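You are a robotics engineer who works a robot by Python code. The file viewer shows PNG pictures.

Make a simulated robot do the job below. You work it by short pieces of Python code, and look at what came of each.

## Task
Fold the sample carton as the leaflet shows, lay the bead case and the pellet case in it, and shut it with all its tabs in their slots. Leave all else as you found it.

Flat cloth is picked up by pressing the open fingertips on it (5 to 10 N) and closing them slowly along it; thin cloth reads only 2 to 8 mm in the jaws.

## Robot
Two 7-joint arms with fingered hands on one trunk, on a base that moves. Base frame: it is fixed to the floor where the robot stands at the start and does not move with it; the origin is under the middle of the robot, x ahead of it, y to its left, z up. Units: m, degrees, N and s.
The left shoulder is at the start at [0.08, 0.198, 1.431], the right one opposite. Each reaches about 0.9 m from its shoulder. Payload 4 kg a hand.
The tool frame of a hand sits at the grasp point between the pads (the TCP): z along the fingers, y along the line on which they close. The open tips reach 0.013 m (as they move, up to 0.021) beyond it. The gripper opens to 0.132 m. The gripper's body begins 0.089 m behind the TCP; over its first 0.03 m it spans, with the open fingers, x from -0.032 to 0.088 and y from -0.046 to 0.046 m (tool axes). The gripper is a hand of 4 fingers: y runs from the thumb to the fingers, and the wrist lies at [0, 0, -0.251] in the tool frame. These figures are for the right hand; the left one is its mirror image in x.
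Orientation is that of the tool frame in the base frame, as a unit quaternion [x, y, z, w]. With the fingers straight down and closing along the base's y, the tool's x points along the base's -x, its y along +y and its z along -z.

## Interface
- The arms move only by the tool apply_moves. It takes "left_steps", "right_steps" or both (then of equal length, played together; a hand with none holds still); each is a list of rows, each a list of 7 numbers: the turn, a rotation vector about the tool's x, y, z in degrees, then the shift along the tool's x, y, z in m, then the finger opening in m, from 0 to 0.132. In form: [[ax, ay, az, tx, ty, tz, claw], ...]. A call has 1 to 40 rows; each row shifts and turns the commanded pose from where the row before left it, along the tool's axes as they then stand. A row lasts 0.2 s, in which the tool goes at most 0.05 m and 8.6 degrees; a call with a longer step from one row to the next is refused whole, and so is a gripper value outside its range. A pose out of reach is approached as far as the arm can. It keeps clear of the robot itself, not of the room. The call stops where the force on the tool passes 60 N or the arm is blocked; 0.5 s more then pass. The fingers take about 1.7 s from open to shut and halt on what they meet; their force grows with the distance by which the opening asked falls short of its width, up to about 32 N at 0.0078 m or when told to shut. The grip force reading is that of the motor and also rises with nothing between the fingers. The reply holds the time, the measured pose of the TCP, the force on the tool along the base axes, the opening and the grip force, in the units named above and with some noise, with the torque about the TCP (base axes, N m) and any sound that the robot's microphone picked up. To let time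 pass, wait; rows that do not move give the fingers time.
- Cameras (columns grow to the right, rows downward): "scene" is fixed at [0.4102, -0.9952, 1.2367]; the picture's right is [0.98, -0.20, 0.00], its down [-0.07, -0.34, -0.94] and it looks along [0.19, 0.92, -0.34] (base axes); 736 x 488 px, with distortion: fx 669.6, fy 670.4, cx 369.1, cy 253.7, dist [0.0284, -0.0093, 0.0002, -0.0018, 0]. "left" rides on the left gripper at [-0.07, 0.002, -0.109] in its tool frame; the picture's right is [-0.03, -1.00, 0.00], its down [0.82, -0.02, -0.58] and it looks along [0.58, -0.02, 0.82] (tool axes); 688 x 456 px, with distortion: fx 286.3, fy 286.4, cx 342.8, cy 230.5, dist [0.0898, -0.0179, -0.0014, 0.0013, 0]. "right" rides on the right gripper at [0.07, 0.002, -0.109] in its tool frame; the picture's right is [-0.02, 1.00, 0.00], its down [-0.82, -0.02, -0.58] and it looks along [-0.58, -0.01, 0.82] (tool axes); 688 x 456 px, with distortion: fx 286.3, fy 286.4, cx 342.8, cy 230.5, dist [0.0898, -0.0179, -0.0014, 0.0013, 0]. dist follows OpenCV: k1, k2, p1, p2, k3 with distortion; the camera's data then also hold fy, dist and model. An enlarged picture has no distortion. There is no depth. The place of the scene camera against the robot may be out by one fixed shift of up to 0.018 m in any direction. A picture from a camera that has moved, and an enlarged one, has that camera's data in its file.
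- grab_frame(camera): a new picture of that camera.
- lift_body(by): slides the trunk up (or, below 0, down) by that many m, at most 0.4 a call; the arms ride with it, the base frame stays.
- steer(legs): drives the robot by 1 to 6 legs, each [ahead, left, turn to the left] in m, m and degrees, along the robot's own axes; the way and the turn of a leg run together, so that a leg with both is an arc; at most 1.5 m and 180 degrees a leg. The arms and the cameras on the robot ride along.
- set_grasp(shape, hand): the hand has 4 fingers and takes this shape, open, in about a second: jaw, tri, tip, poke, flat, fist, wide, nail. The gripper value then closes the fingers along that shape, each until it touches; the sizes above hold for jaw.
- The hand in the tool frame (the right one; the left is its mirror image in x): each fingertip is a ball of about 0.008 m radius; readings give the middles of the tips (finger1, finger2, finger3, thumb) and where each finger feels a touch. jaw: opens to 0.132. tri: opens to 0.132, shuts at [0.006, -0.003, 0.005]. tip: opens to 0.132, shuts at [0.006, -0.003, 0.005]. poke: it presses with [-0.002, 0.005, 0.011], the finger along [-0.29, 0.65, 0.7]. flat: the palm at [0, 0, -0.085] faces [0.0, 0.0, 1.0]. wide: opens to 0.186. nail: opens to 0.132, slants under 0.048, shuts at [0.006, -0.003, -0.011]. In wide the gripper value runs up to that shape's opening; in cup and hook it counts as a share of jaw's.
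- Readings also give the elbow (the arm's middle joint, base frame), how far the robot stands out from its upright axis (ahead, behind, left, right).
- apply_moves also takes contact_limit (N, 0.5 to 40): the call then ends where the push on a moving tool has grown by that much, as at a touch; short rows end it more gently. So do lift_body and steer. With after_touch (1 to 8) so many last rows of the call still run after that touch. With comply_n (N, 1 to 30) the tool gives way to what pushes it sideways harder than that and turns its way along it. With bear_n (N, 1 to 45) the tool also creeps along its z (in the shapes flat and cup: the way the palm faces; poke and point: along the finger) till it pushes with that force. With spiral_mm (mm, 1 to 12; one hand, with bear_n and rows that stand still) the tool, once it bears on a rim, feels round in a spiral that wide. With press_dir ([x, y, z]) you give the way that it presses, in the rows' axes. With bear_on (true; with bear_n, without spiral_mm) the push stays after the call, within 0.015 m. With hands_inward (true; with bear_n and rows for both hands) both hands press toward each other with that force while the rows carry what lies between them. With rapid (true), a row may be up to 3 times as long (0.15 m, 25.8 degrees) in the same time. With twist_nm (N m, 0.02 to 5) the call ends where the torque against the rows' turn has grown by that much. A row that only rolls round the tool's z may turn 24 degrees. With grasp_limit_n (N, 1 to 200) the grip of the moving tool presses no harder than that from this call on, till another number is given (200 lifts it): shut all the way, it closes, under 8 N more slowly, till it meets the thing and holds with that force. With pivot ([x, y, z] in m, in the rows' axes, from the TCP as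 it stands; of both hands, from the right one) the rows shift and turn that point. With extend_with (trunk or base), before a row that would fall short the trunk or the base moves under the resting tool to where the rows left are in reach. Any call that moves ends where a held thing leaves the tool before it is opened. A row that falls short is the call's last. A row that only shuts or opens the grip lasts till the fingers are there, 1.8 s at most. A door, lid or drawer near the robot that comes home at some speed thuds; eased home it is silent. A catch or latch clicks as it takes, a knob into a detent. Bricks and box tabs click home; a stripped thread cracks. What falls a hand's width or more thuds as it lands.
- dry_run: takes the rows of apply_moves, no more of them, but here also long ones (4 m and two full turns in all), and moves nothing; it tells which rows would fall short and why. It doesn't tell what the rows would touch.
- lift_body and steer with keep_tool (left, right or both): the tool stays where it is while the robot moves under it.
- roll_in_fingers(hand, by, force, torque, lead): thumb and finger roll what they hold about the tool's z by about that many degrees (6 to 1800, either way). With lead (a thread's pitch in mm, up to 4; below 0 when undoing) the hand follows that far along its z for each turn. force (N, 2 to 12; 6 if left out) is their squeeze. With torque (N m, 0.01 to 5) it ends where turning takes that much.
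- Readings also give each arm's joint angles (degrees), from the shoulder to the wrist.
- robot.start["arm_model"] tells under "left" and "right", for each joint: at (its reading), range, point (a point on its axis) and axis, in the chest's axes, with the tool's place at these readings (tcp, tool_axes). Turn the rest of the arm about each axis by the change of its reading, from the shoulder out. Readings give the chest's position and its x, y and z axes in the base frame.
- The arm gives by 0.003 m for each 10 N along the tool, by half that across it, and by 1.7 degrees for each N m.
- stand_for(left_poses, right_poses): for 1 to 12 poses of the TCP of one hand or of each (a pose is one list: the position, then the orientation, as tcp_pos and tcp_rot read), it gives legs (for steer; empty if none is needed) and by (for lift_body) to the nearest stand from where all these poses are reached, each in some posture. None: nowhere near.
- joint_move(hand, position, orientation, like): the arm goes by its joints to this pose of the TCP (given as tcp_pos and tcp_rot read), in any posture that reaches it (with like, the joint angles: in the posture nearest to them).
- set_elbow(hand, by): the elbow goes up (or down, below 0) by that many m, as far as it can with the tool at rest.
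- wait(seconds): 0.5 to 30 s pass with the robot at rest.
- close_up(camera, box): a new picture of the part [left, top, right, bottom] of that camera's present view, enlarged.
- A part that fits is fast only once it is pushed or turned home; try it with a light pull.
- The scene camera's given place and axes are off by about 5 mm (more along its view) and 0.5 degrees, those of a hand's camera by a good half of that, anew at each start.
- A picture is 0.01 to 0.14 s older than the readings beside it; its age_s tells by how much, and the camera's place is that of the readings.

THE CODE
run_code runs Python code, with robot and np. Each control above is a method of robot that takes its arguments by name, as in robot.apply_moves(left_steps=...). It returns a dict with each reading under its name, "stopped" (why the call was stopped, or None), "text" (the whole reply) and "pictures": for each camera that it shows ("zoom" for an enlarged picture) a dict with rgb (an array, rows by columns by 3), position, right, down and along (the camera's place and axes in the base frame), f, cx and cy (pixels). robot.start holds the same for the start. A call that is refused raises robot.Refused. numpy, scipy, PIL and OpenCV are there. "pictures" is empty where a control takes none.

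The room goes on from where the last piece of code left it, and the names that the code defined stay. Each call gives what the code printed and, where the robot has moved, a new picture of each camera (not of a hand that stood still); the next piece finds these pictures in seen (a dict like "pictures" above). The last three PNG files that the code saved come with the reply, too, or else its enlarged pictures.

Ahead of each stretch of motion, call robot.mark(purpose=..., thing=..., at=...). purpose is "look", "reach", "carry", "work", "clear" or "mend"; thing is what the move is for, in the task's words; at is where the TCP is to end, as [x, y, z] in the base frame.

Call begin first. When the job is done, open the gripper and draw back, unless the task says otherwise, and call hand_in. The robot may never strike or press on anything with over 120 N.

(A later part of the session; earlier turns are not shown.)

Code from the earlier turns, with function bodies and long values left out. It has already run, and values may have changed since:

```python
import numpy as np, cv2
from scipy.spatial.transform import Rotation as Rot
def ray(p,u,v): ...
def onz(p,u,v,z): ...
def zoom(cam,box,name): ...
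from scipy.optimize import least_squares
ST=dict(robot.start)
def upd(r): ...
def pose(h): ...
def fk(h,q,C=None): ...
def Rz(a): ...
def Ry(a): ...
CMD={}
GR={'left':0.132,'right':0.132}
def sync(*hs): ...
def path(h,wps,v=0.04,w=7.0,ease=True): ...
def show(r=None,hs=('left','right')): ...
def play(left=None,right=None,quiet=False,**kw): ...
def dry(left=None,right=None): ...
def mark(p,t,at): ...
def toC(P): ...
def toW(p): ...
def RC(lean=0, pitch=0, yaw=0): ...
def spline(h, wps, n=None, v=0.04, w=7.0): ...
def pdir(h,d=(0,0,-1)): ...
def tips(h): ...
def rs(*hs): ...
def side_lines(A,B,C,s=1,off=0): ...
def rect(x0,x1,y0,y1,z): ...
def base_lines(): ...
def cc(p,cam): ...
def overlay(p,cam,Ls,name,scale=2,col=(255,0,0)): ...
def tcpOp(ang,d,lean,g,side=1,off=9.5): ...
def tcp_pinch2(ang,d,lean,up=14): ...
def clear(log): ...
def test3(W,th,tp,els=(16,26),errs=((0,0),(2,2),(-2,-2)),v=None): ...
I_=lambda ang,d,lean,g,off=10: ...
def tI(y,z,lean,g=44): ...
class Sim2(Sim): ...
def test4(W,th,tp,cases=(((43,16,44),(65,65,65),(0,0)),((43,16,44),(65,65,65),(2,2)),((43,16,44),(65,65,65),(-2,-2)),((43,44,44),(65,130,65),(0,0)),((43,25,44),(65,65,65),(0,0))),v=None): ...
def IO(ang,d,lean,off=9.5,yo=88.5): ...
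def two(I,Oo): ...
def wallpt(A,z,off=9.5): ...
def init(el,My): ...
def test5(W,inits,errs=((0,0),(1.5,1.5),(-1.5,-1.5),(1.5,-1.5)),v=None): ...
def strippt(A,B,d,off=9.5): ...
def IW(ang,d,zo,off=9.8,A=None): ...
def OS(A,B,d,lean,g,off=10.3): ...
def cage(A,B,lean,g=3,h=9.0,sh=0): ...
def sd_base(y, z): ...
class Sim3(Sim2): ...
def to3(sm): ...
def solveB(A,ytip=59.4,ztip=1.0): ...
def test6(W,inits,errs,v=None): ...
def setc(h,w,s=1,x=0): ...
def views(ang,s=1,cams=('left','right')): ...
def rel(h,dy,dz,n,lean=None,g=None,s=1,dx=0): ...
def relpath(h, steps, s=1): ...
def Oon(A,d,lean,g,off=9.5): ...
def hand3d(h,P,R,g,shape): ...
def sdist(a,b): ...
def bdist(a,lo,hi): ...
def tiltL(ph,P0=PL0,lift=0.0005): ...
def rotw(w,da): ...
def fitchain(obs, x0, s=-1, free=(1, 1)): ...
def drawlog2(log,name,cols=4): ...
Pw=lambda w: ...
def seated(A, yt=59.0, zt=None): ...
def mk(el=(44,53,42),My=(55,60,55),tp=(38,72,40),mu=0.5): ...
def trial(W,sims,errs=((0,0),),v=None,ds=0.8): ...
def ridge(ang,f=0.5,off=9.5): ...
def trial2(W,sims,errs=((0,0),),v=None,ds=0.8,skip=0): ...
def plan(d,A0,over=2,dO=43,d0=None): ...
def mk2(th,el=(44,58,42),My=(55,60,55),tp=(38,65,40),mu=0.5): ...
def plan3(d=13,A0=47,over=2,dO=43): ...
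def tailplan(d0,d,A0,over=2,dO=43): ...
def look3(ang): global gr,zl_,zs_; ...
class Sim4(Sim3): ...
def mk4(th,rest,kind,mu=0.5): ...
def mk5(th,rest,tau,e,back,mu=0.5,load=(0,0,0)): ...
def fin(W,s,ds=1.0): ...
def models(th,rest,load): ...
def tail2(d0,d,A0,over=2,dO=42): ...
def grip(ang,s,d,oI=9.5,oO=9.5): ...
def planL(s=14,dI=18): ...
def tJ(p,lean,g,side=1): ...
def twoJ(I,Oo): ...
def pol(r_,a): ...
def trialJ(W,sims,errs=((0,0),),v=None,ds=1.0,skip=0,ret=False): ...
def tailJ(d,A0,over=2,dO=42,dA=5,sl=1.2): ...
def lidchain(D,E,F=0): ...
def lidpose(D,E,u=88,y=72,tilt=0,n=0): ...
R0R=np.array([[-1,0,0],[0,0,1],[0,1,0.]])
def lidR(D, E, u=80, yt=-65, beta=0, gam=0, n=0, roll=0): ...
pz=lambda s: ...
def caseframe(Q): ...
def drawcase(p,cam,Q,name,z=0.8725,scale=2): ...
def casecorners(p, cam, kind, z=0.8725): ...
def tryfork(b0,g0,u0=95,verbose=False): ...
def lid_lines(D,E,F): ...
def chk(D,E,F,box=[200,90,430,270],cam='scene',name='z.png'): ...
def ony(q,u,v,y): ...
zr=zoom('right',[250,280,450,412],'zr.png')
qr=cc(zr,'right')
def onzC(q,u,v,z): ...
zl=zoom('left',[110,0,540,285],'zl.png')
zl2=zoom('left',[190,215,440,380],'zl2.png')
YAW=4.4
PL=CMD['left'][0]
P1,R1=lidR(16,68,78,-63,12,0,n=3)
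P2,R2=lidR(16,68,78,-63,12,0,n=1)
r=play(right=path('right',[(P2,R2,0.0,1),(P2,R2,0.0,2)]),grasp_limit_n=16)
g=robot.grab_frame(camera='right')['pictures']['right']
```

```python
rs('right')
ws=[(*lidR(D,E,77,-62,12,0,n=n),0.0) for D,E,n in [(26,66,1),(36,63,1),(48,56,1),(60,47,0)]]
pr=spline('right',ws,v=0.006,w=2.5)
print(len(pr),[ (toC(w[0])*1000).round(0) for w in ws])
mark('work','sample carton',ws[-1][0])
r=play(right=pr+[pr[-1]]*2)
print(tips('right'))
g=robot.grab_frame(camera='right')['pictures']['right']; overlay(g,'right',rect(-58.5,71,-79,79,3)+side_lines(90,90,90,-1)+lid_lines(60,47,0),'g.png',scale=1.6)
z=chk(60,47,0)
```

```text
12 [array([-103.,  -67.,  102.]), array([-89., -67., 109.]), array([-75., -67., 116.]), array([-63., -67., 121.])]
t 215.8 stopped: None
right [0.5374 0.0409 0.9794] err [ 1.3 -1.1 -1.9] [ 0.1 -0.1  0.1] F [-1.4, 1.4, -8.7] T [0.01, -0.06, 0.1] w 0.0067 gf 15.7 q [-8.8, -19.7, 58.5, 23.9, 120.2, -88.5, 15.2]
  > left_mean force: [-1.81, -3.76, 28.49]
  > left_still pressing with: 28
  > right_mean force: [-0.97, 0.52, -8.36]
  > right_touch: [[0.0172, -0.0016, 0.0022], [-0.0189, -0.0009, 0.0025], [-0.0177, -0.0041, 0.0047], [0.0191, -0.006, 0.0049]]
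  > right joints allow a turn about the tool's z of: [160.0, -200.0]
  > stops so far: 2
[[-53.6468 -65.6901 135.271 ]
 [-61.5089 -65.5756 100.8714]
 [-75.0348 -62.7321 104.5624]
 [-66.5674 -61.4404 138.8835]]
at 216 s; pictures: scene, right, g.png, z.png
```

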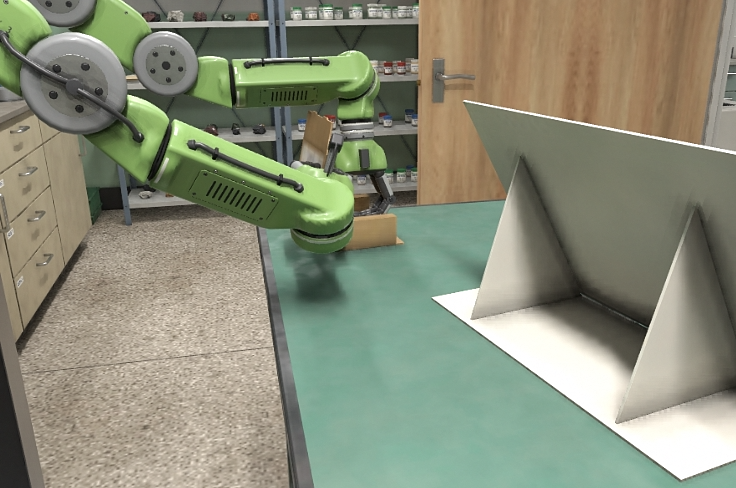

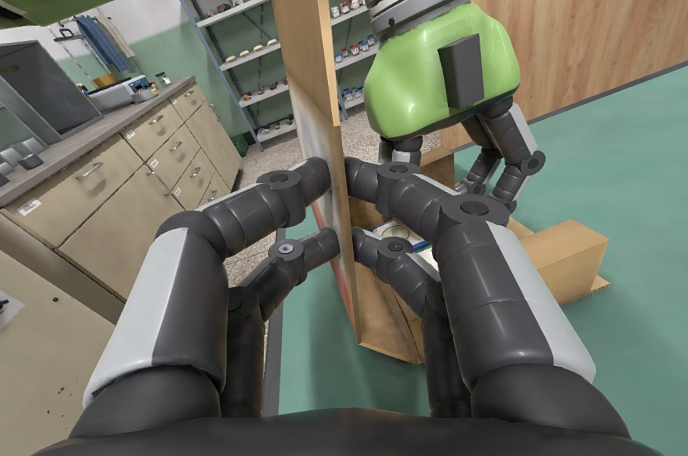

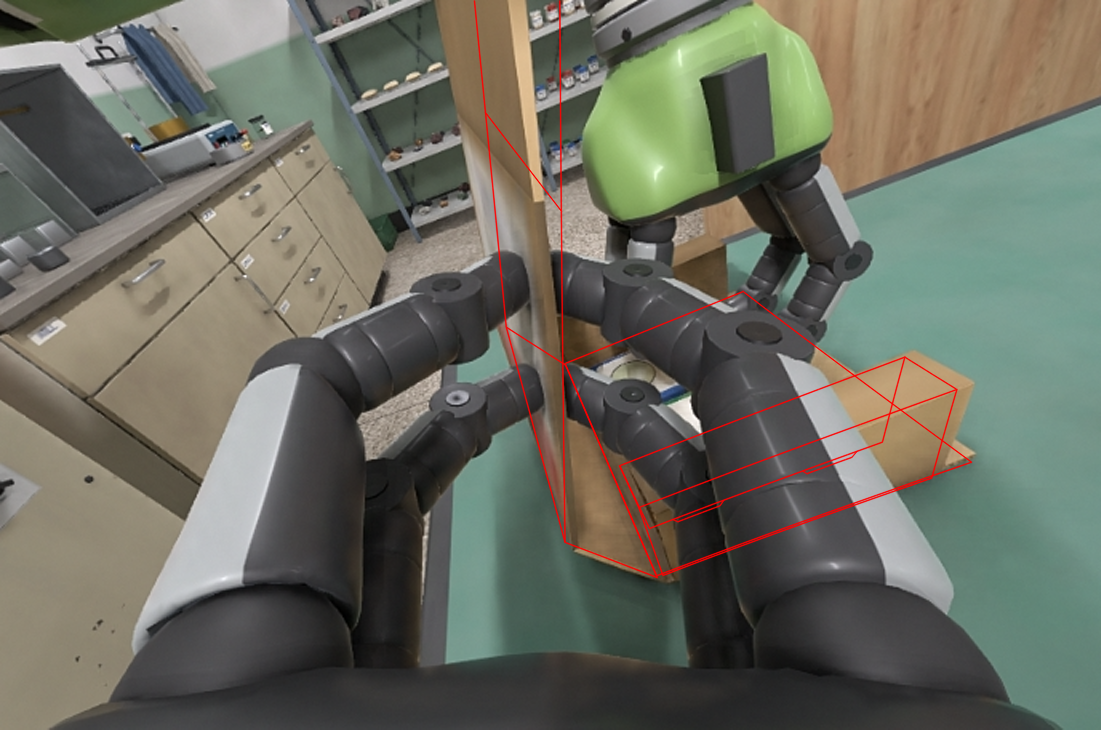

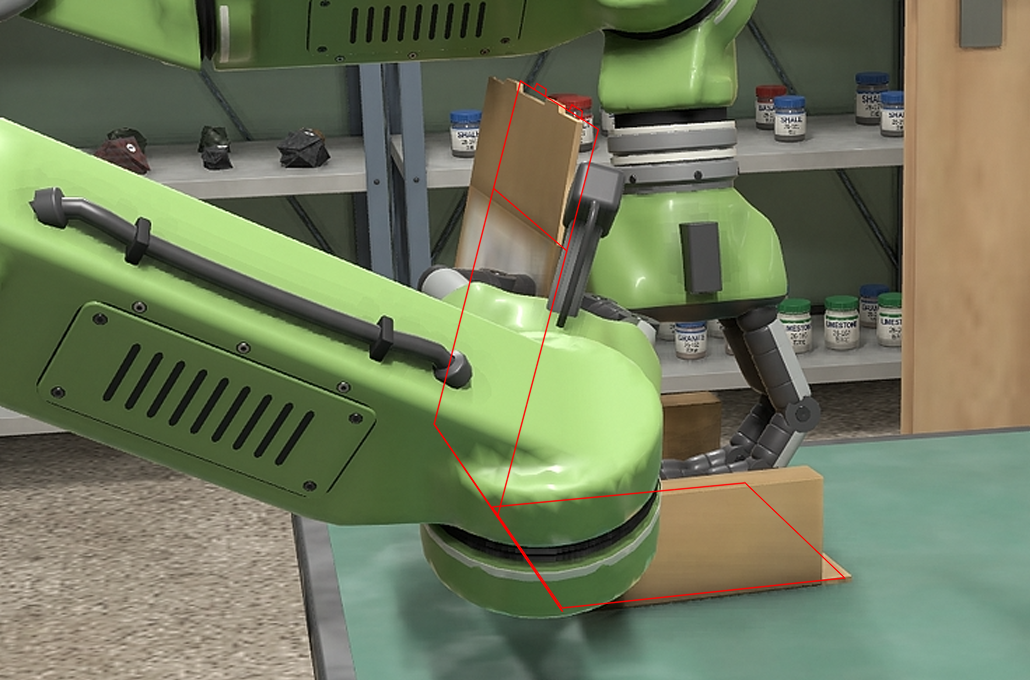

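```python
def moments(D,r=None,F=None):
    F=-(np.array(F if F is not None else ST['right_mean force'])@Rz(YAW)); T=-(np.array(ST['right_wrist_torque'])@Rz(YAW))*1000
    p=toC(pose('right')[0])*1000; c=lidchain(D,0)
    return dict(H=F[0].round(2),V=F[2].round(2),C=T[1].round(0),fn=((F[0]*np.sin(np.radians(D))+F[2]*np.cos(np.radians(D)))*53).round(0),ME=(T[1]+F[0]*(p[2]-c[1][1])-F[2]*(p[0]-c[1][0])).round(0),MD=(T[1]+F[0]*(p[2]-c[0][1])-F[2]*(p[0]-c[0][0])).round(0))
print(moments(59))
O=toW([0.0015,-0.001,0])
ws=[(*lidR(D,E,75.5,-62,12,0,n=n),0.0) for D,E,n in [(70,36,0),(80,25,0)]]
pr=spline('right',ws,v=0.004,w=2.5)
print(len(pr),(toC(CMD['right'][0])*1000).round(0),[ (toC(w[0])*1000).round(0) for w in ws])
mark('work','sample carton',ws[-1][0])
r=play(right=pr+[pr[-1]]*3)
print(tips('right'),moments(80))
g=robot.grab_frame(camera='right')['pictures']['right']; overlay(g,'right',rect(-58.5,71,-79,79,3)+side_lines(90,90,90,-1)+lid_lines(80,25,0),'g.png',scale=1.6)
z=chk(80,25,0)
```

```text
{'H': np.float64(0.93), 'V': np.float64(8.36), 'C': np.float64(61.0), 'fn': np.float64(270.0), 'ME': np.float64(-69.0), 'MD': np.float64(202.0)}
5 [-65. -66. 121.] [array([-57., -67., 124.]), array([-49., -67., 127.])]
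t 217.5 stopped: None
right [0.5525 0.0403 0.9857] err [ 0.5 -1.9 -1.2] [0.1 0.1 0.2] F [-3.6, -1.6, -9.8] T [-0.11, 0.11, 0.16] w 0.0068 gf 16.1 q [-8.4, -16.1, 56.7, 23.1, 120.3, -89.1, 14.7]
  > left_mean force: [0.86, -3.9, 28.15]
  > left_still pressing with: 28
  > right_mean force: [-3.44, -0.88, -9.0]
  > right_touch: [[0.0176, -0.0021, 0.0016], [-0.0189, 0.0004, 0.0016], [-0.0178, -0.0037, 0.0049], [0.018, -0.0061, 0.005]]
  > right joints allow a turn about the tool's z of: [160.0, -200.0]
  > stops so far: 2
[[-40.6308 -66.4285 141.8276]
 [-48.9011 -66.7294 107.5996]
 [-61.0791 -63.5164 110.4811]
 [-53.665  -62.2083 145.0445]] {'H': np.float64(3.5), 'V': np.float64(9.0), 'C': np.float64(-118.0), 'fn': np.float64(265.0), 'ME': np.float64(-36.0), 'MD': np.float64(229.0)}
at 218 s; pictures: scene, right, g.png, z.png
```

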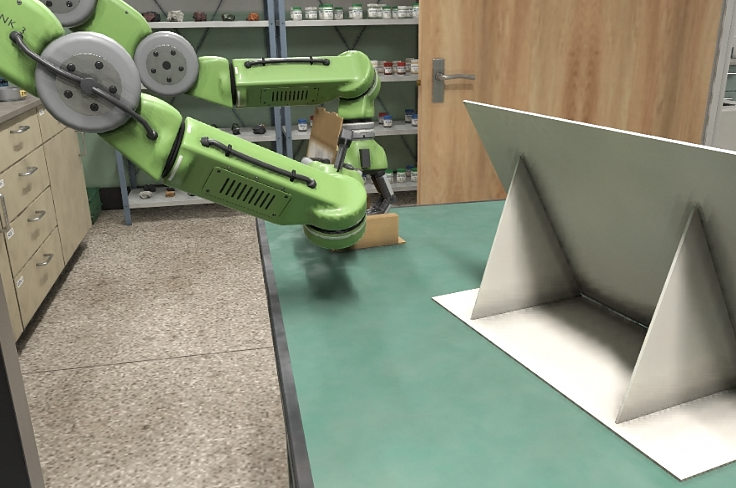

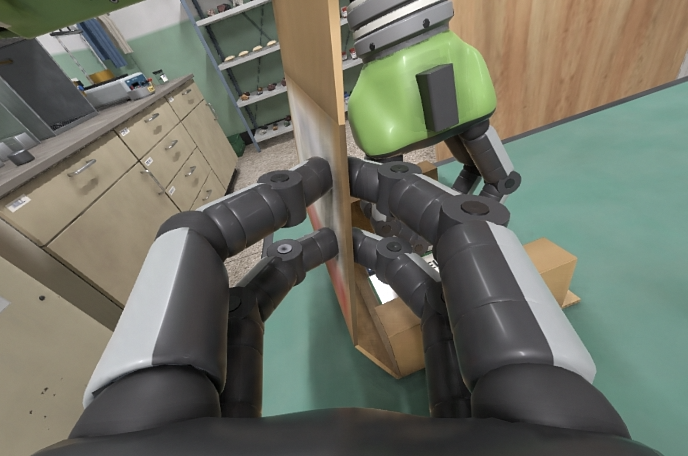

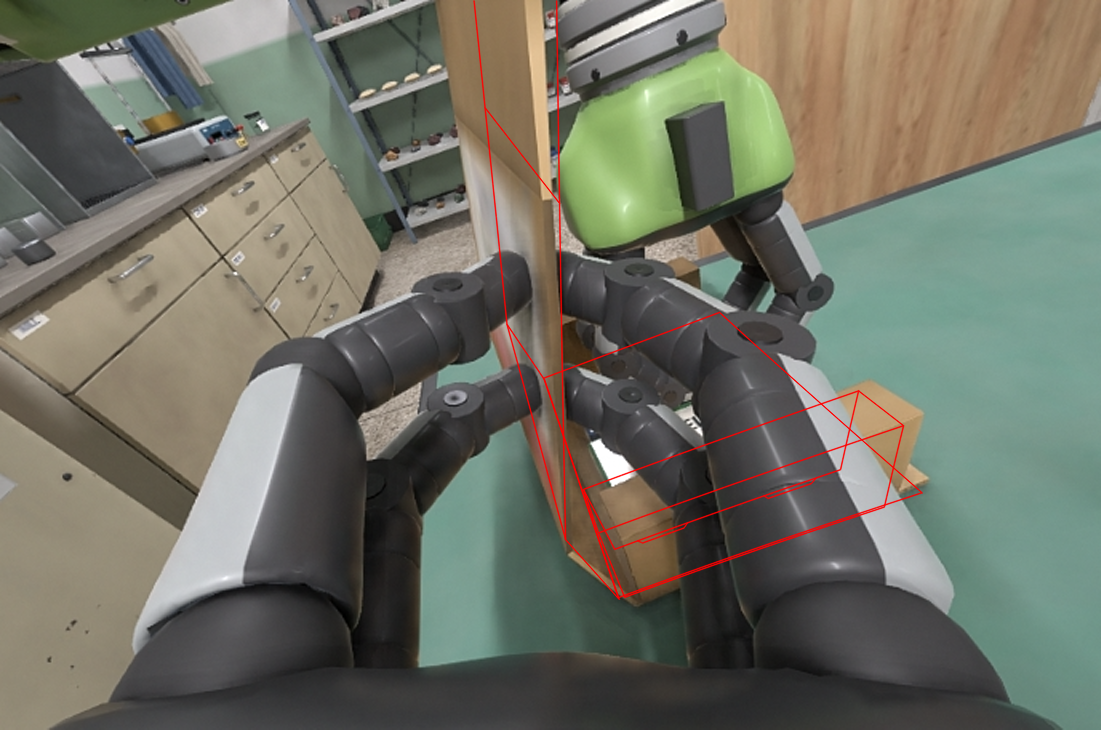

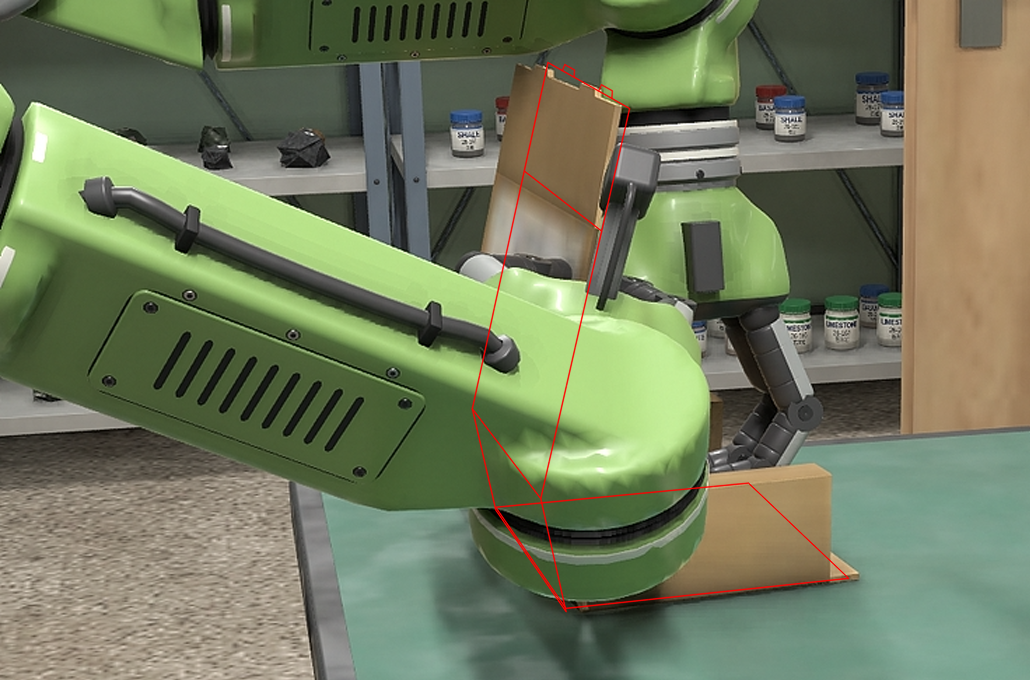

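```python
zr=zoom('right',[330,225,600,400],'zr.png')
zl=zoom('left',[100,0,560,400],'zl.png')
zs=zoom('scene',[330,200,420,260],'zs.png')
```

```text
at 218 s; pictures: zr.png, zl.png, zs.png
```

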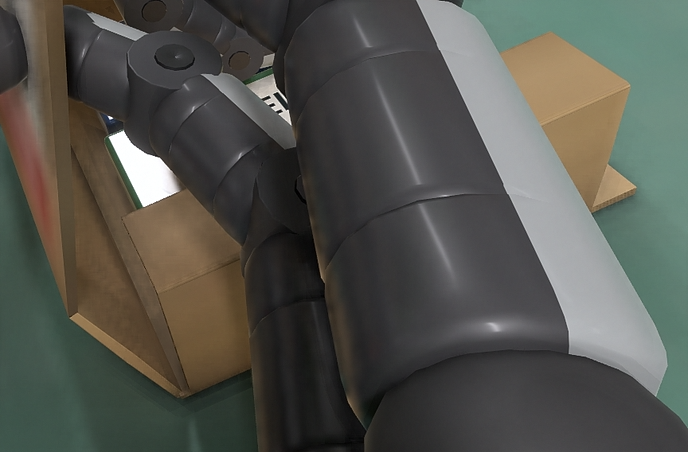

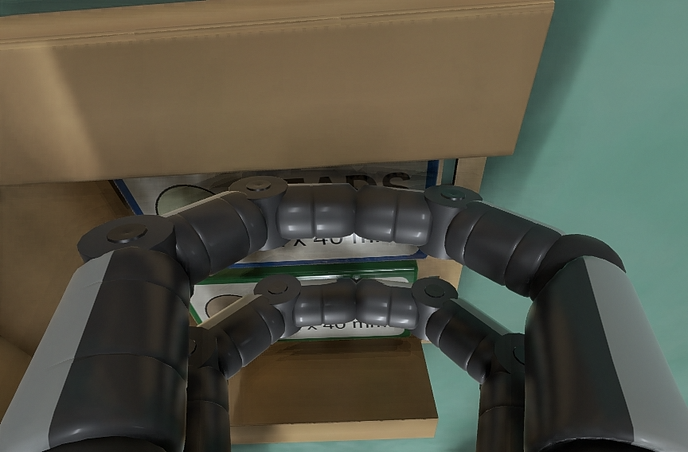

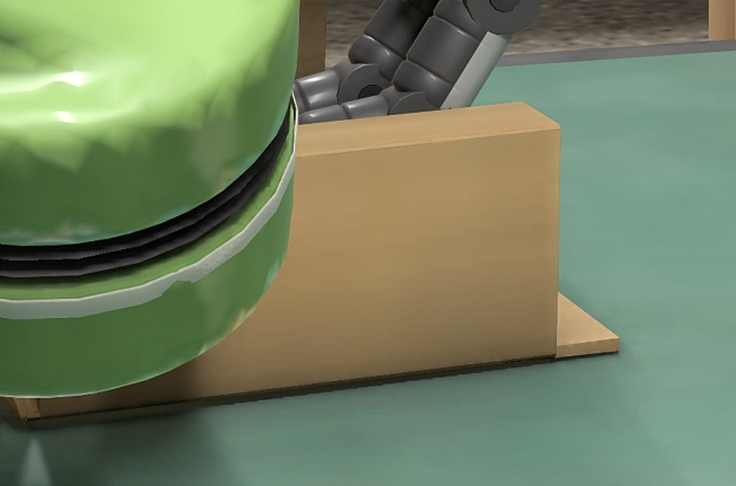

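```python
def fitpose(obs,D0=None,tilt=False):
    # obs: (picture,cam,(u,v),point in carton mm or 'E')
    def f(x):
        O_=O+np.array([x[0],x[1],0])/1000; Y_=YAW+x[2]; out=[]
        for p,cam,uv,pt in obs:
            if callable(pt): pt=pt(x[3:])
            X=O_+Rz(Y_)@(np.array(pt,float)/1000); o,d=ray(cc(p,cam),*uv); v=X-o; out+=list((v-d*(v@d))*1000*(0.6 if cam=='scene' else 1))
        return np.r_[out,1e-3*(x[3:]-x0[3:])]
    x0=np.r_[0,0,0,D0 if D0 is not None else []]; s=least_squares(f,x0)
    print('fit',s.x.round(1),'res',np.linalg.norm(s.fun[:3*len(obs)].reshape(-1,3),axis=1).round(1))
    return O+np.array([s.x[0],s.x[1],0])/1000,YAW+s.x[2],s.x[3:]
Ept=lambda a:(lidchain(a[0],0)[1][0],-79,lidchain(a[0],0)[1][1])
obs=[(zr,'right',(636,187),(71,-79,3)),(zr,'right',(630,86),(56,-79.7,51.5)),(zr,'right',(551,32),(56,-58.3,51.5)),(zr,'right',(159,293),(-56,-79.7,51.5)),(zr,'right',(124,215),(-56,-58.3,51.5)),(zr,'right',(181,394),(-58.5,-79,1.5)),(zr,'right',(73,316),Ept),
(zl,'left',(513,154),(56,58.3,51.5)),(zl,'left',(437,418),(56,-58.3,51.5)),(zl,'left',(434,437),(56,-79.7,51.5)),
(zs,'scene',(619,338),(71,-79,3)),(zs,'scene',(559,127),(56,-79.7,51.5)),(zs,'scene',(523,102),(56,-58.3,51.5))]
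O1,Y1,a=fitpose(obs,[75.]); print(O1,Y1,a)
```

```text
fit [ 2.8 -1.2  3.3 72.1] res [1.4 0.7 0.6 1.  0.6 0.9 0.7 1.5 1.7 2.3 0.6 0.2 0.5]
[0.5987 0.1115 0.86  ] 7.652975113610401 [72.1399]
at 218 s; pictures: none, as the robot has not moved
```

```python
O,YAW=O1,Y1
T=tips('right'); pc_=T.mean(0); c=lidchain(72,0)[1]; print(pc_,c,np.hypot(pc_[0]-c[0],pc_[2]-c[1]),np.degrees(np.arctan2(pc_[2]-c[1],-(pc_[0]-c[0]))))
Pn,Rn=pose('right'); tc=toC(Pn+Rn[:,2]*0.005)*1000; print('hand centre',tc)
Rrel=Ry(105).T@Rz(YAW).T@Rn@R0R.T; print(Rot.from_matrix(Rrel).as_euler('XZY',degrees=True))
for D,E in[(72,33),(80,24),(88,14)]:
    P_,R_=lidR(D,E,74,tc[1],15,0,n=1); print(D,E,toC(P_+R_[:,2]*0.005)*1000,lidchain(D,E)[-1])
```

```text
[-57.2698 -60.1716 126.2382] [-74.8779  51.906 ] 76.3892732903064 103.3267744021792
hand centre [-53.9728 -59.5741 125.4342]
[14.887   0.7907  0.3349]
72 33 [-54.7594 -59.5741 123.1257] [-30.4904 217.5623]
80 24 [-48.8308 -59.5741 125.2548] [-26.2137 220.1005]
88 14 [-43.9861 -59.5741 126.6427] [-24.6928 222.22  ]
at 218 s; pictures: none, as the robot has not moved
```

```python
print(toC(CMD['right'][0])*1000-toC(Pn)*1000)
rs('right')
ws=[(*lidR(D,E,u,-59.6,15,0,n=n),0.0) for D,E,u,n in [(76,28,74,1.5),(82,21,74,2),(89,13,73.5,2.5)]]
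pr=spline('right',ws,n=6)
mark('work','sample carton',ws[-1][0])
r=play(right=pr+[pr[-1]]*3)
print(tips('right'),moments(87))
g=robot.grab_frame(camera='right')['pictures']['right']; overlay(g,'right',rect(-58.5,71,-79,79,3)+side_lines(90,90,90,-1)+lid_lines(88,14,0),'g.png',scale=1.6)
z=chk(88,14,0)
zr=zoom('right',[330,225,600,400],'zr.png')
```

```text
[-0.2623  1.9597  1.1913]
t 219.6 stopped: None
right [0.565  0.0406 0.9869] err [ 0.3 -1.3  0.8] [0.2 0.4 0.3] F [-4.1, -3.8, -7.1] T [-0.13, 0.26, 0.17] w 0.0068 gf 16.3 q [-8.2, -12.1, 53.7, 22.0, 120.4, -89.7, 12.0]
  > left_mean force: [2.33, -3.19, 26.04]
  > left_still pressing with: 28
  > right_mean force: [-5.25, -4.05, -5.93]
  > right_touch: [[0.0185, -0.0016, 0.0026], [-0.0179, -0.0019, 0.0026], [-0.019, -0.0064, 0.0063], [0.018, -0.0053, 0.0046]]
  > right joints allow a turn about the tool's z of: [160.0, -190.0]
  > stops so far: 2
[[-33.8618 -65.0491 143.0631]
 [-43.4851 -63.6551 108.7325]
 [-55.7353 -58.691  111.9494]
 [-47.2862 -59.1001 145.5174]] {'H': np.float64(5.74), 'V': np.float64(5.93), 'C': np.float64(-275.0), 'fn': np.float64(320.0), 'ME': np.float64(32.0), 'MD': np.float64(352.0)}
at 220 s; pictures: scene, right, g.png, z.png, zr.png
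```

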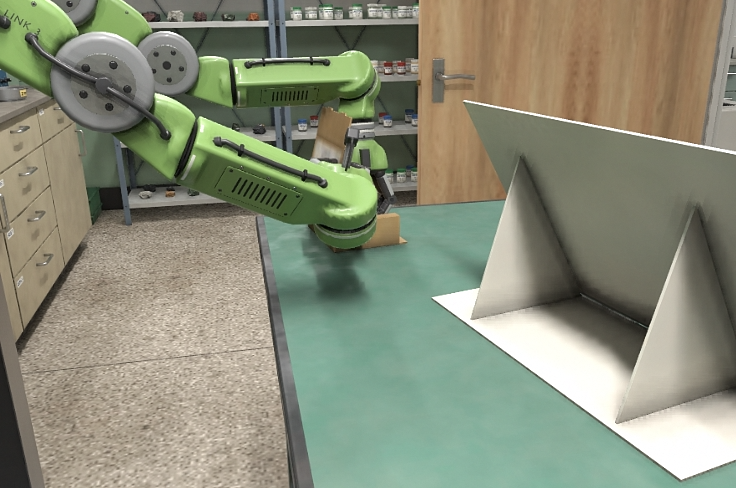

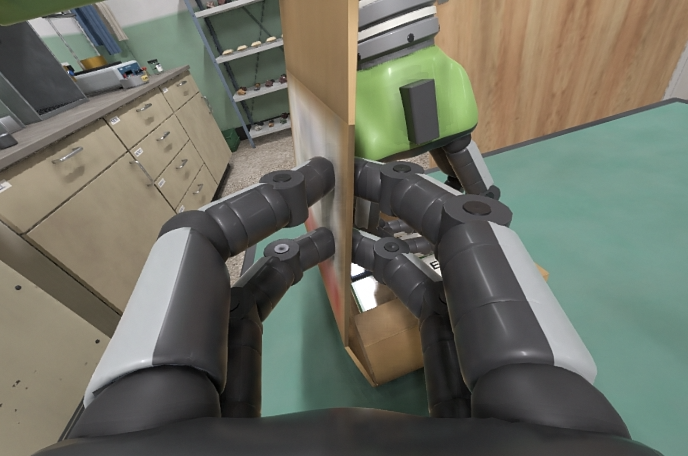

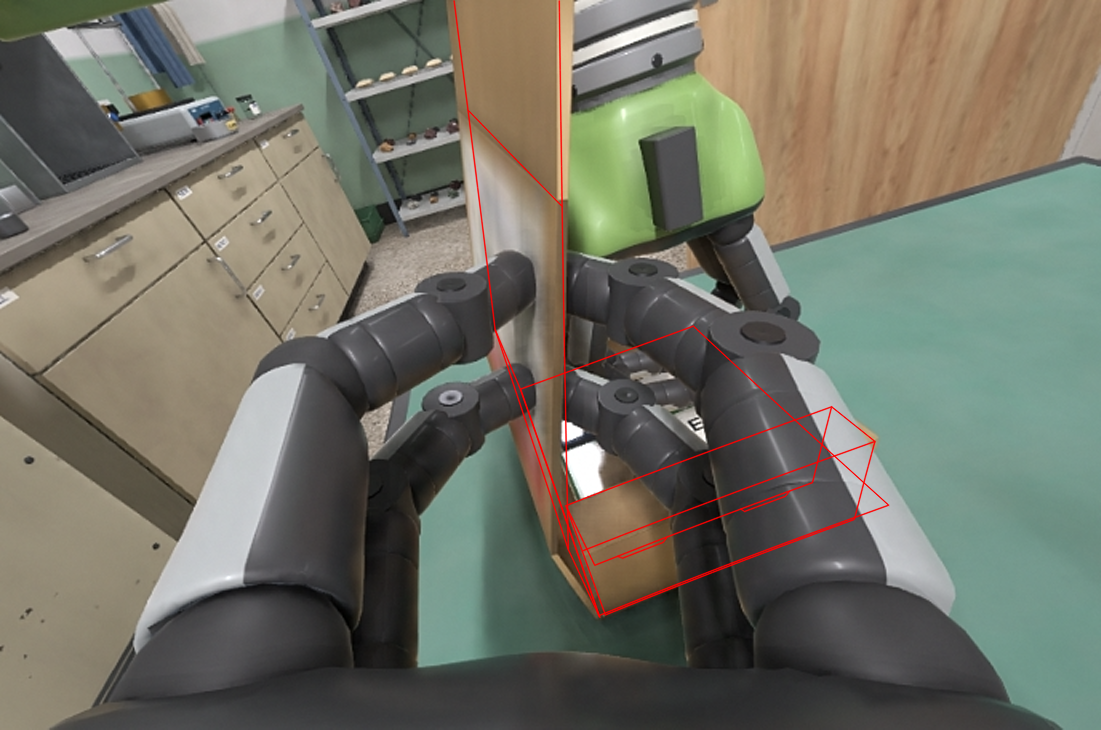

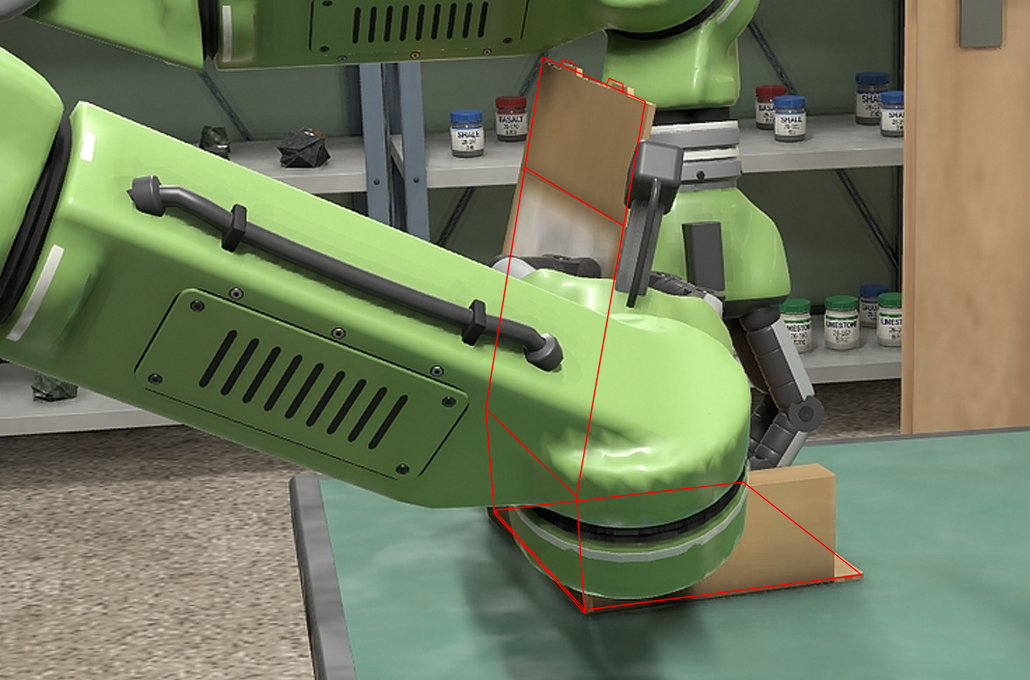

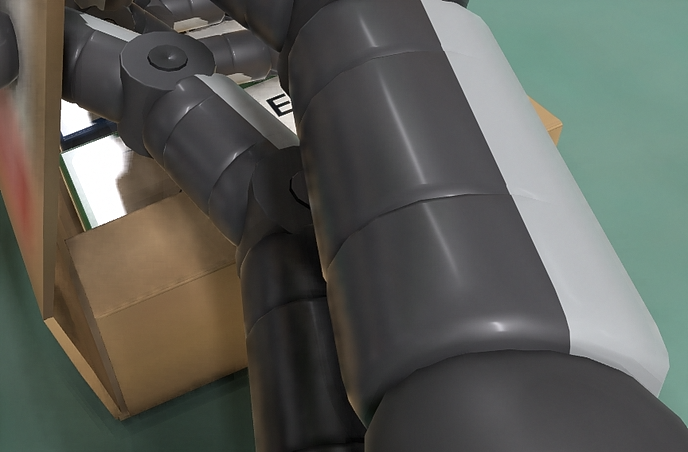

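```python
sync('left'); rs('right')
P0=CMD['left'][0].copy(); R0=CMD['left'][1]
print(toC(P0)*1000)
# the real commanded pose lies about 10 mm deeper than the measured one
CMD['left']=(P0-np.array([0,0,0.010]),R0)
RW=RC(8,0,90)
wl=[(P0+[0.003,0,0.012],R0,0.0),(toW([0.05,0.014,0.062]),RC(10,0,90),0.01),(toW([0.055,0.07,0.098]),RW,0.05),(toW([0.03,0.145,0.125]),RW,0.10)]
pl=spline('left',wl,v=0.022)
P1=CMD['right'][0]+np.array([0,-0.0015,-0.0025])
pr=path('right',[(P1,None,0.0,2)])
LID=np.array([(x,y,z,2) for x,z in np.linspace(lidchain(82,23)[1],lidchain(82,23)[-1],18) for y in np.linspace(-79,79,17)])
print([sdist(hand3d('left',a[0],a[1],a[2]*1000,'nail'),LID)[0] for a in pl])
print([bdist(hand3d('left',a[0],a[1],a[2]*1000,'nail'),(-56,57.5,0),(56,80.5,52)) for a in pl])
d=dry(left=pl)
```

```text
[26.4101 10.7916 14.8   ]
[7.3, 12.7, 22.9, 22.7, 22.0, 14.5, 6.1, -1.6, 11.8, 25.6, 39.9]
[11.0, 14.5, 19.6, 23.5, 28.8, 40.0, 51.8, 62.3, 70.8, 80.8, 90.3]
every row is in reach
left fingertips at the last pose, as now bent (base frame): [[0.596, 0.282, 0.986], [0.602, 0.246, 0.99], [0.612, 0.248, 0.99], [0.606, 0.283, 0.985]]
at 220 s; pictures: scene
```

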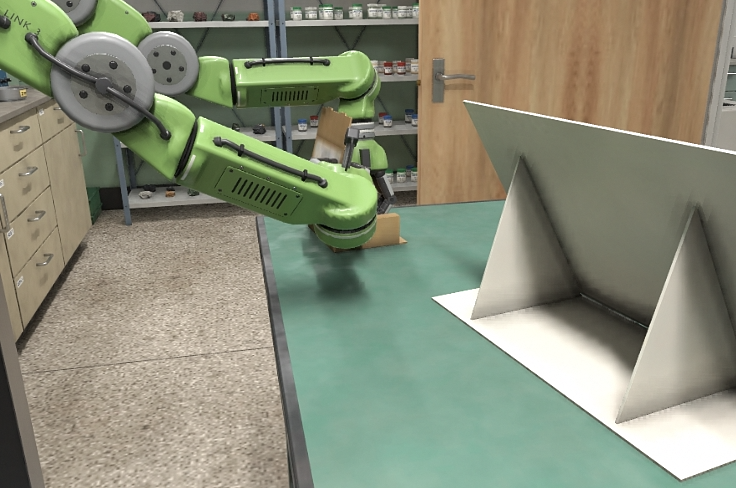

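```python
wl=[(P0+[0.003,0,0.012],R0,0.0),(toW([0.055,0.014,0.062]),RC(10,0,90),0.0),(toW([0.06,0.075,0.098]),RW,0.015),(toW([0.03,0.15,0.125]),RW,0.08)]
pl=spline('left',wl,v=0.022)
print([sdist(hand3d('left',a[0],a[1],a[2]*1000,'nail'),LID)[0] for a in pl])
mark('clear','sample carton',wl[-1][0])
r=play(left=pl+[pl[-1]]*2,right=pr)
print(tips('right'),moments(78)); print(toC(pose('left')[0])*1000)
zr=zoom('right',[330,225,600,400],'zr.png')
```

```text
[7.6, 14.6, 27.5, 27.5, 27.1, 29.4, 28.7, 18.9, 20.1, 33.4, 44.2]
t 223.1 stopped: None
left [0.604  0.2691 0.9753] err [-4.4  5.  -9.7] [-1.5  0.9 -0.2] F [1.0, -0.2, 0.1] T [0.0, -0.01, -0.01] w 0.0803 gf 0.1 q [22.2, -2.2, 56.3, 48.5, 58.7, -133.9, -142.8]
right [0.5674 0.0433 0.9852] err [2.4 4.2 0.8] [0.5 0.  0. ] F [-0.3, 0.4, 3.1] T [0.08, 0.13, 0.02] w 0.0067 gf 15.5 q [-8.3, -12.0, 53.3, 22.2, 121.0, -89.6, 11.2]
  > left_mean force: [-0.05, 0.01, -0.08]
  > right_mean force: [-0.71, 0.47, 3.36]
  > right_touch: [[0.0179, -0.0014, 0.0024], [-0.0188, -0.0009, 0.0028], [-0.0183, -0.0049, 0.0056], [0.02, -0.0047, 0.0037]]
  > left joints allow a turn about the tool's z of: [40.0, -330.0]
  > right joints allow a turn about the tool's z of: [160.0, -190.0]
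  > stops so far: 2
[[-32.9077 -62.6344 142.2956]
 [-39.1144 -60.4668 107.1364]
 [-52.2517 -55.489  109.1472]
 [-45.6604 -57.5207 144.9417]] {'H': np.float64(0.64), 'V': np.float64(-3.36), 'C': np.float64(-118.0), 'fn': np.float64(-4.0), 'ME': np.float64(27.0), 'MD': np.float64(23.0)}
[ 26.2799 155.4978 115.3   ]
at 223 s; pictures: scene, right, left, zr.png
```

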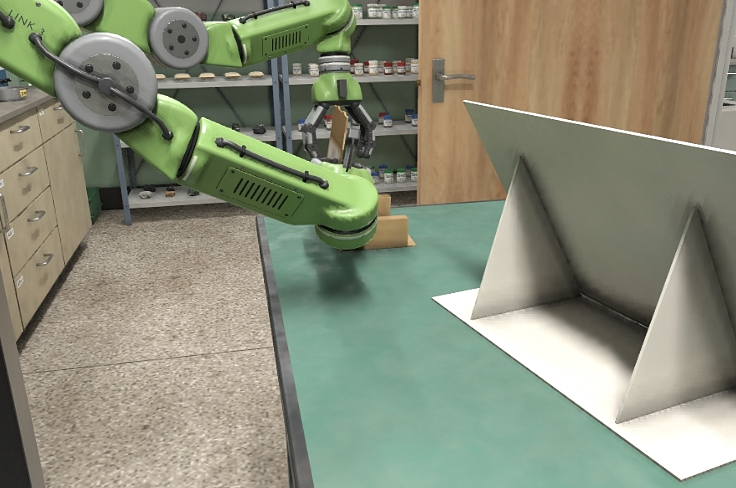

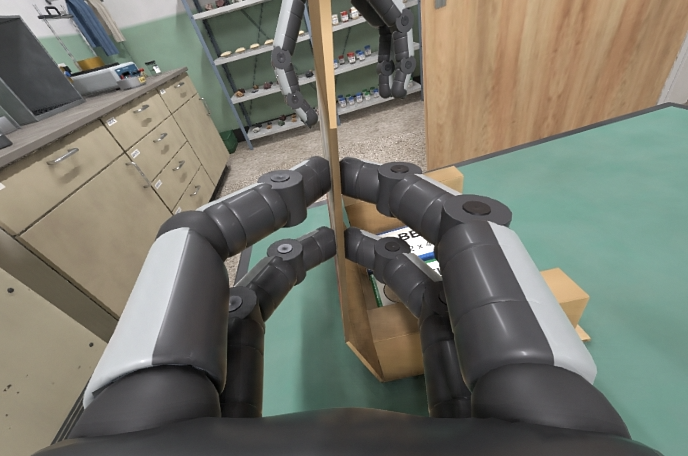

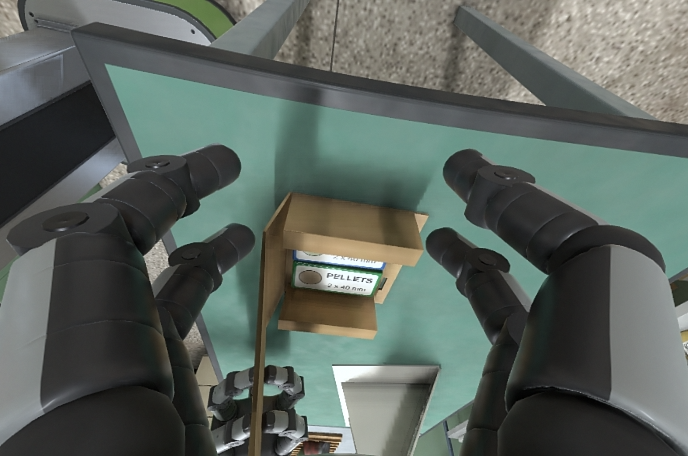

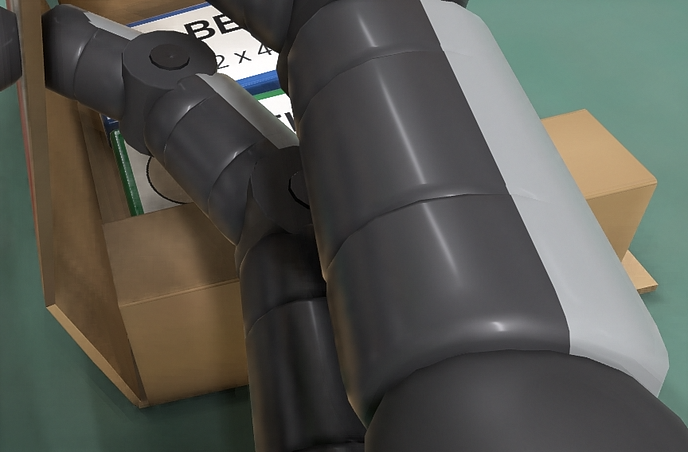

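```python
sync('left')
zl=zoom('left',[235,175,445,345],'zl.png')
zs=zoom('scene',[350,190,430,260],'zs.png')
```

```text
at 223 s; pictures: zl.png, zs.png
```

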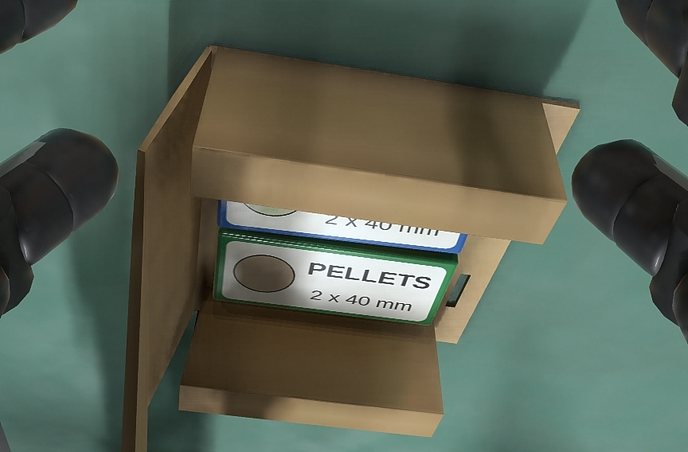

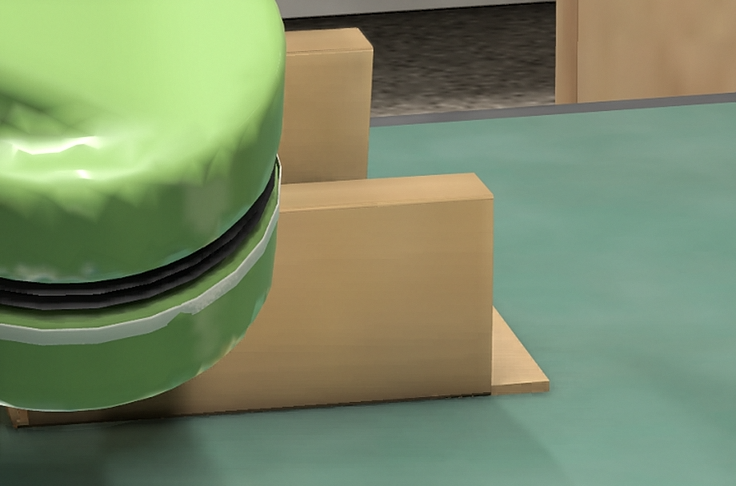

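```python
EptL=lambda a:(lidchain(a[0],0)[1][0],79,lidchain(a[0],0)[1][1])
obs=[(zr,'right',(657,285),(71,-79,3)),(zr,'right',(657,182),(56,-79.7,51.5)),(zr,'right',(584,109),(56,-58.3,51.5)),(zr,'right',(119,304),(-56,-79.7,51.5)),(zr,'right',(103,225),(-56,-58.3,51.5)),(zr,'right',(140,404),(-58.5,-79,1.5)),(zr,'right',(51,306),Ept),
(zl,'left',(579,108),(71,79,3)),(zl,'left',(567,201),(56,79.7,51.5)),(zl,'left',(542,244),(56,58.3,51.5)),(zl,'left',(193,147),(-56,79.7,51.5)),(zl,'left',(192,196),(-56,58.3,51.5)),(zl,'left',(443,415),(56,-58.3,51.5)),(zl,'left',(431,437),(56,-79.7,51.5)),(zl,'left',(179,409),(-56,-79.7,51.5)),(zl,'left',(142,151),EptL),
(zs,'scene',(549,380),(71,-79,3)),(zs,'scene',(494,197),(56,-79.7,51.5)),(zs,'scene',(474,173),(56,-58.3,51.5)),(zs,'scene',(373,50),(56,58.3,51.5)),(zs,'scene',(357,28),(56,79.7,51.5))]
O1,Y1,a=fitpose(obs,[72.]); print(O1,Y1,a)
O,YAW=O1,Y1
T=tips('right'); print(T); pc_=T.mean(0); c=lidchain(a[0],0)[1]; print(pc_,c,np.hypot(pc_[0]-c[0],pc_[2]-c[1]),np.degrees(np.arctan2(pc_[2]-c[1],-(pc_[0]-c[0]))))
Pn,Rn=pose('right'); tc=toC(Pn+Rn[:,2]*0.005)*1000; print('hand centre',tc)
Rrel=Ry(102).T@Rz(YAW).T@Rn@R0R.T; print(Rot.from_matrix(Rrel).as_euler('YXZ',degrees=True))
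```

```text
fit [25.2 -5.8 -9.8 76.7] res [1.9 1.4 1.6 2.  2.7 1.2 0.9 1.  2.3 2.3 1.2 1.3 1.3 1.6 1.2 0.7 0.3 0.7
 0.8 1.1 1.1]
[0.6239 0.1057 0.86  ] -2.131664591676902 [76.7068]
[[-47.2206 -62.4249 142.2956]
 [-53.7054 -61.3437 107.1364]
 [-67.4975 -58.6709 109.1472]
 [-60.6568 -59.5529 144.9417]]
[-57.2701 -60.4981 125.8802] [-70.6865  53.0799] 74.02620544201554 100.44193876158297
hand centre [-53.716  -59.4353 124.9761]
[-0.2626  5.2919 -1.5226]
at 223 s; pictures: none, as the robot has not moved
```

```python
rs('right')
D0=77
ws=[(*lidR(D0,t-D0,u,-59.4,b,1.5,n=n),0.0) for t,u,b,n in [(112,73.3,6,3),(124,73.3,7,3),(135,73.5,8,3),(145,73.5,9,3)]]
print((toC(CMD['right'][0])*1000).round(1),[(toC(w[0])*1000).round(1) for w in ws])
pr=spline('right',ws,n=13)
print([bdist(hand3d('right',a[0],a[1],3,'jaw'),(-56,-80.5,0),(56,-57.5,52)) for a in pr])
d=dry(right=pr)
mark('work','sample carton',ws[-1][0])
r=play(right=pr+[pr[-1]]*2)
print(tips('right'),moments(77))
g=robot.grab_frame(camera='left')['pictures']['left']; 
zl=zoom('left',[215,165,495,400],'zl.png'); overlay(zl,'left',base_lines()+side_lines(90,90,90,-1)+side_lines(90,90,90,1)+lid_lines(77,68,0),'zl.png',scale=1.5)
```

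```text
[-54.1 -64.4 125.2] [array([-40.6, -64.4, 120.3]), array([-27.4, -64.4, 112.7]), array([-16.7, -64.3, 103.6]), array([ -8.8, -64.3,  93.6])]
[39.4, 37.1, 34.5, 31.7, 28.7, 25.5, 22.1, 18.7, 15.3, 11.9, 8.7, 5.8, 3.2]
every row is in reach
right fingertips at the last pose, as now bent (base frame): [[0.628, 0.042, 0.958], [0.6, 0.044, 0.936], [0.592, 0.048, 0.948], [0.621, 0.047, 0.969]]
t 226.2 stopped: None
right [0.6134 0.0401 0.9535] err [ 0.7 -1.6 -0.1] [ 0.5 -0.1 -0. ] F [1.5, -0.1, 4.7] T [0.19, 0.13, 0.01] w 0.0069 gf 16.2 q [-7.0, 6.2, 44.3, 7.3, 116.5, -89.0, 49.6]
  > left_mean force: [-0.25, 0.03, -0.11]
  > right_mean force: [0.96, -0.96, 5.22]
  > right_touch: [[0.0177, -0.0017, 0.0016], [-0.0182, -0.0013, 0.0023], [-0.0181, -0.0051, 0.0056], [0.0193, -0.0053, 0.0049]]
  > right joints allow a turn about the tool's z of: [120.0, -230.0]
  > stops so far: 2
[[  8.7669 -64.2122 101.1374]
 [-19.9946 -62.9646  79.9099]
 [-28.5509 -59.4956  90.6879]
 [  0.9123 -60.561  112.1262]] {'H': np.float64(-1.0), 'V': np.float64(-5.22), 'C': np.float64(-137.0), 'fn': np.float64(-114.0), 'ME': np.float64(148.0), 'MD': np.float64(35.0)}
at 226 s; pictures: scene, right, zl.png
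```

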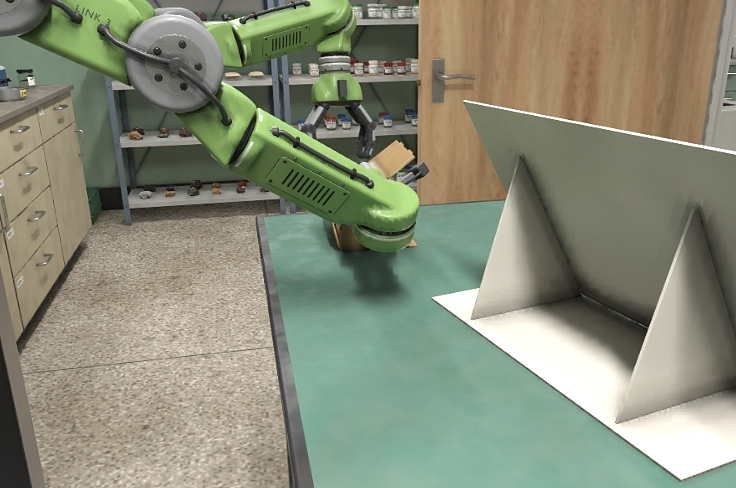

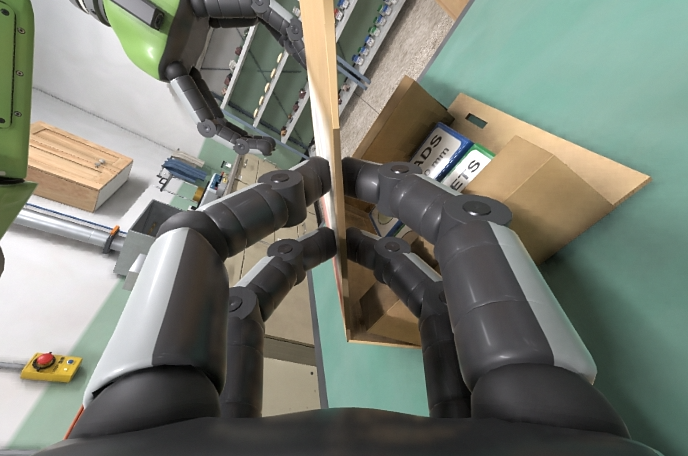

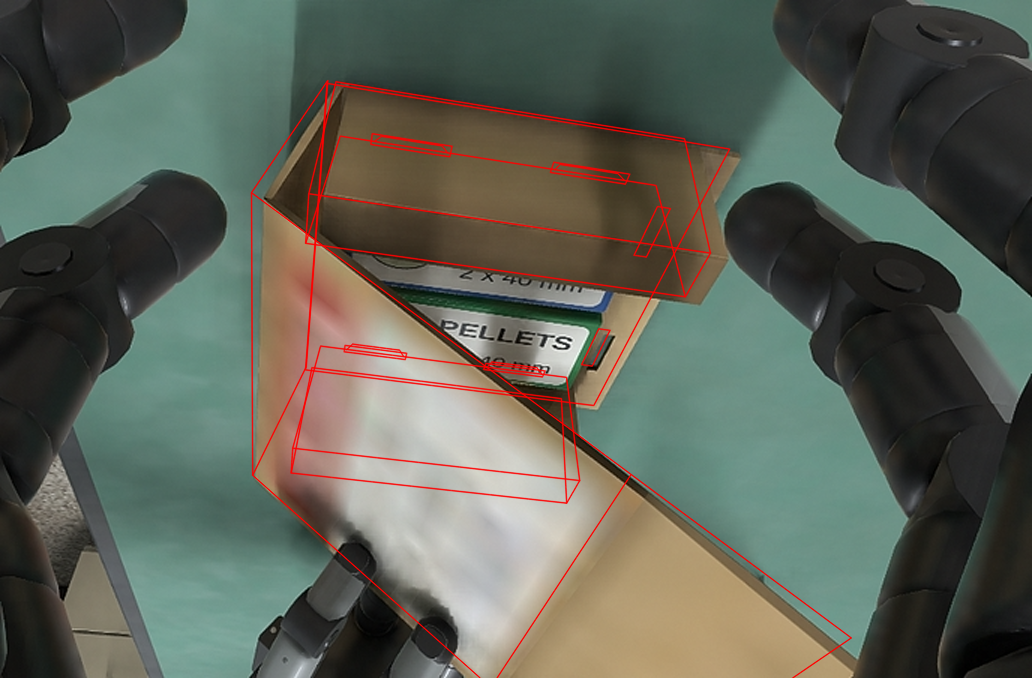

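```python
mark('reach','sample carton',pose('left')[0])
r=upd(robot.set_grasp(shape='wide',hand='left')); sync('left'); GR['left']=ST['left_grip_width']; show(r,['left'])
print(ST['left_fingertips'],toC(pose('left')[0])*1000)
zs=zoom('scene',[270,70,420,190],'zs.png')
zl=zoom('left',[215,165,495,400],'zl.png')
```

```text
t 227.1 stopped: None
left [0.6041 0.2707 0.9757] err [0. 0. 0.] [0. 0. 0.] F [-0.2, -0.5, -0.9] T [-0.01, 0.03, 0.01] w 0.1759 gf 0.1 q [22.3, -2.6, 57.5, 47.6, 58.6, -133.7, -143.1]
  > right_touch: [[0.018, -0.002, 0.0025], [-0.0186, -0.0022, 0.0026], [-0.0182, -0.0045, 0.0051], [0.0189, -0.0051, 0.005]]
  > stops so far: 2
[[-0.0173, 0.1026, -0.0124], [0.0185, 0.1015, -0.0119], [0.0186, -0.1008, -0.0112], [-0.0187, -0.1005, -0.012]] [-25.9241 164.1955 115.7   ]
at 227 s; pictures: scene, left, zs.png, zl.png
```

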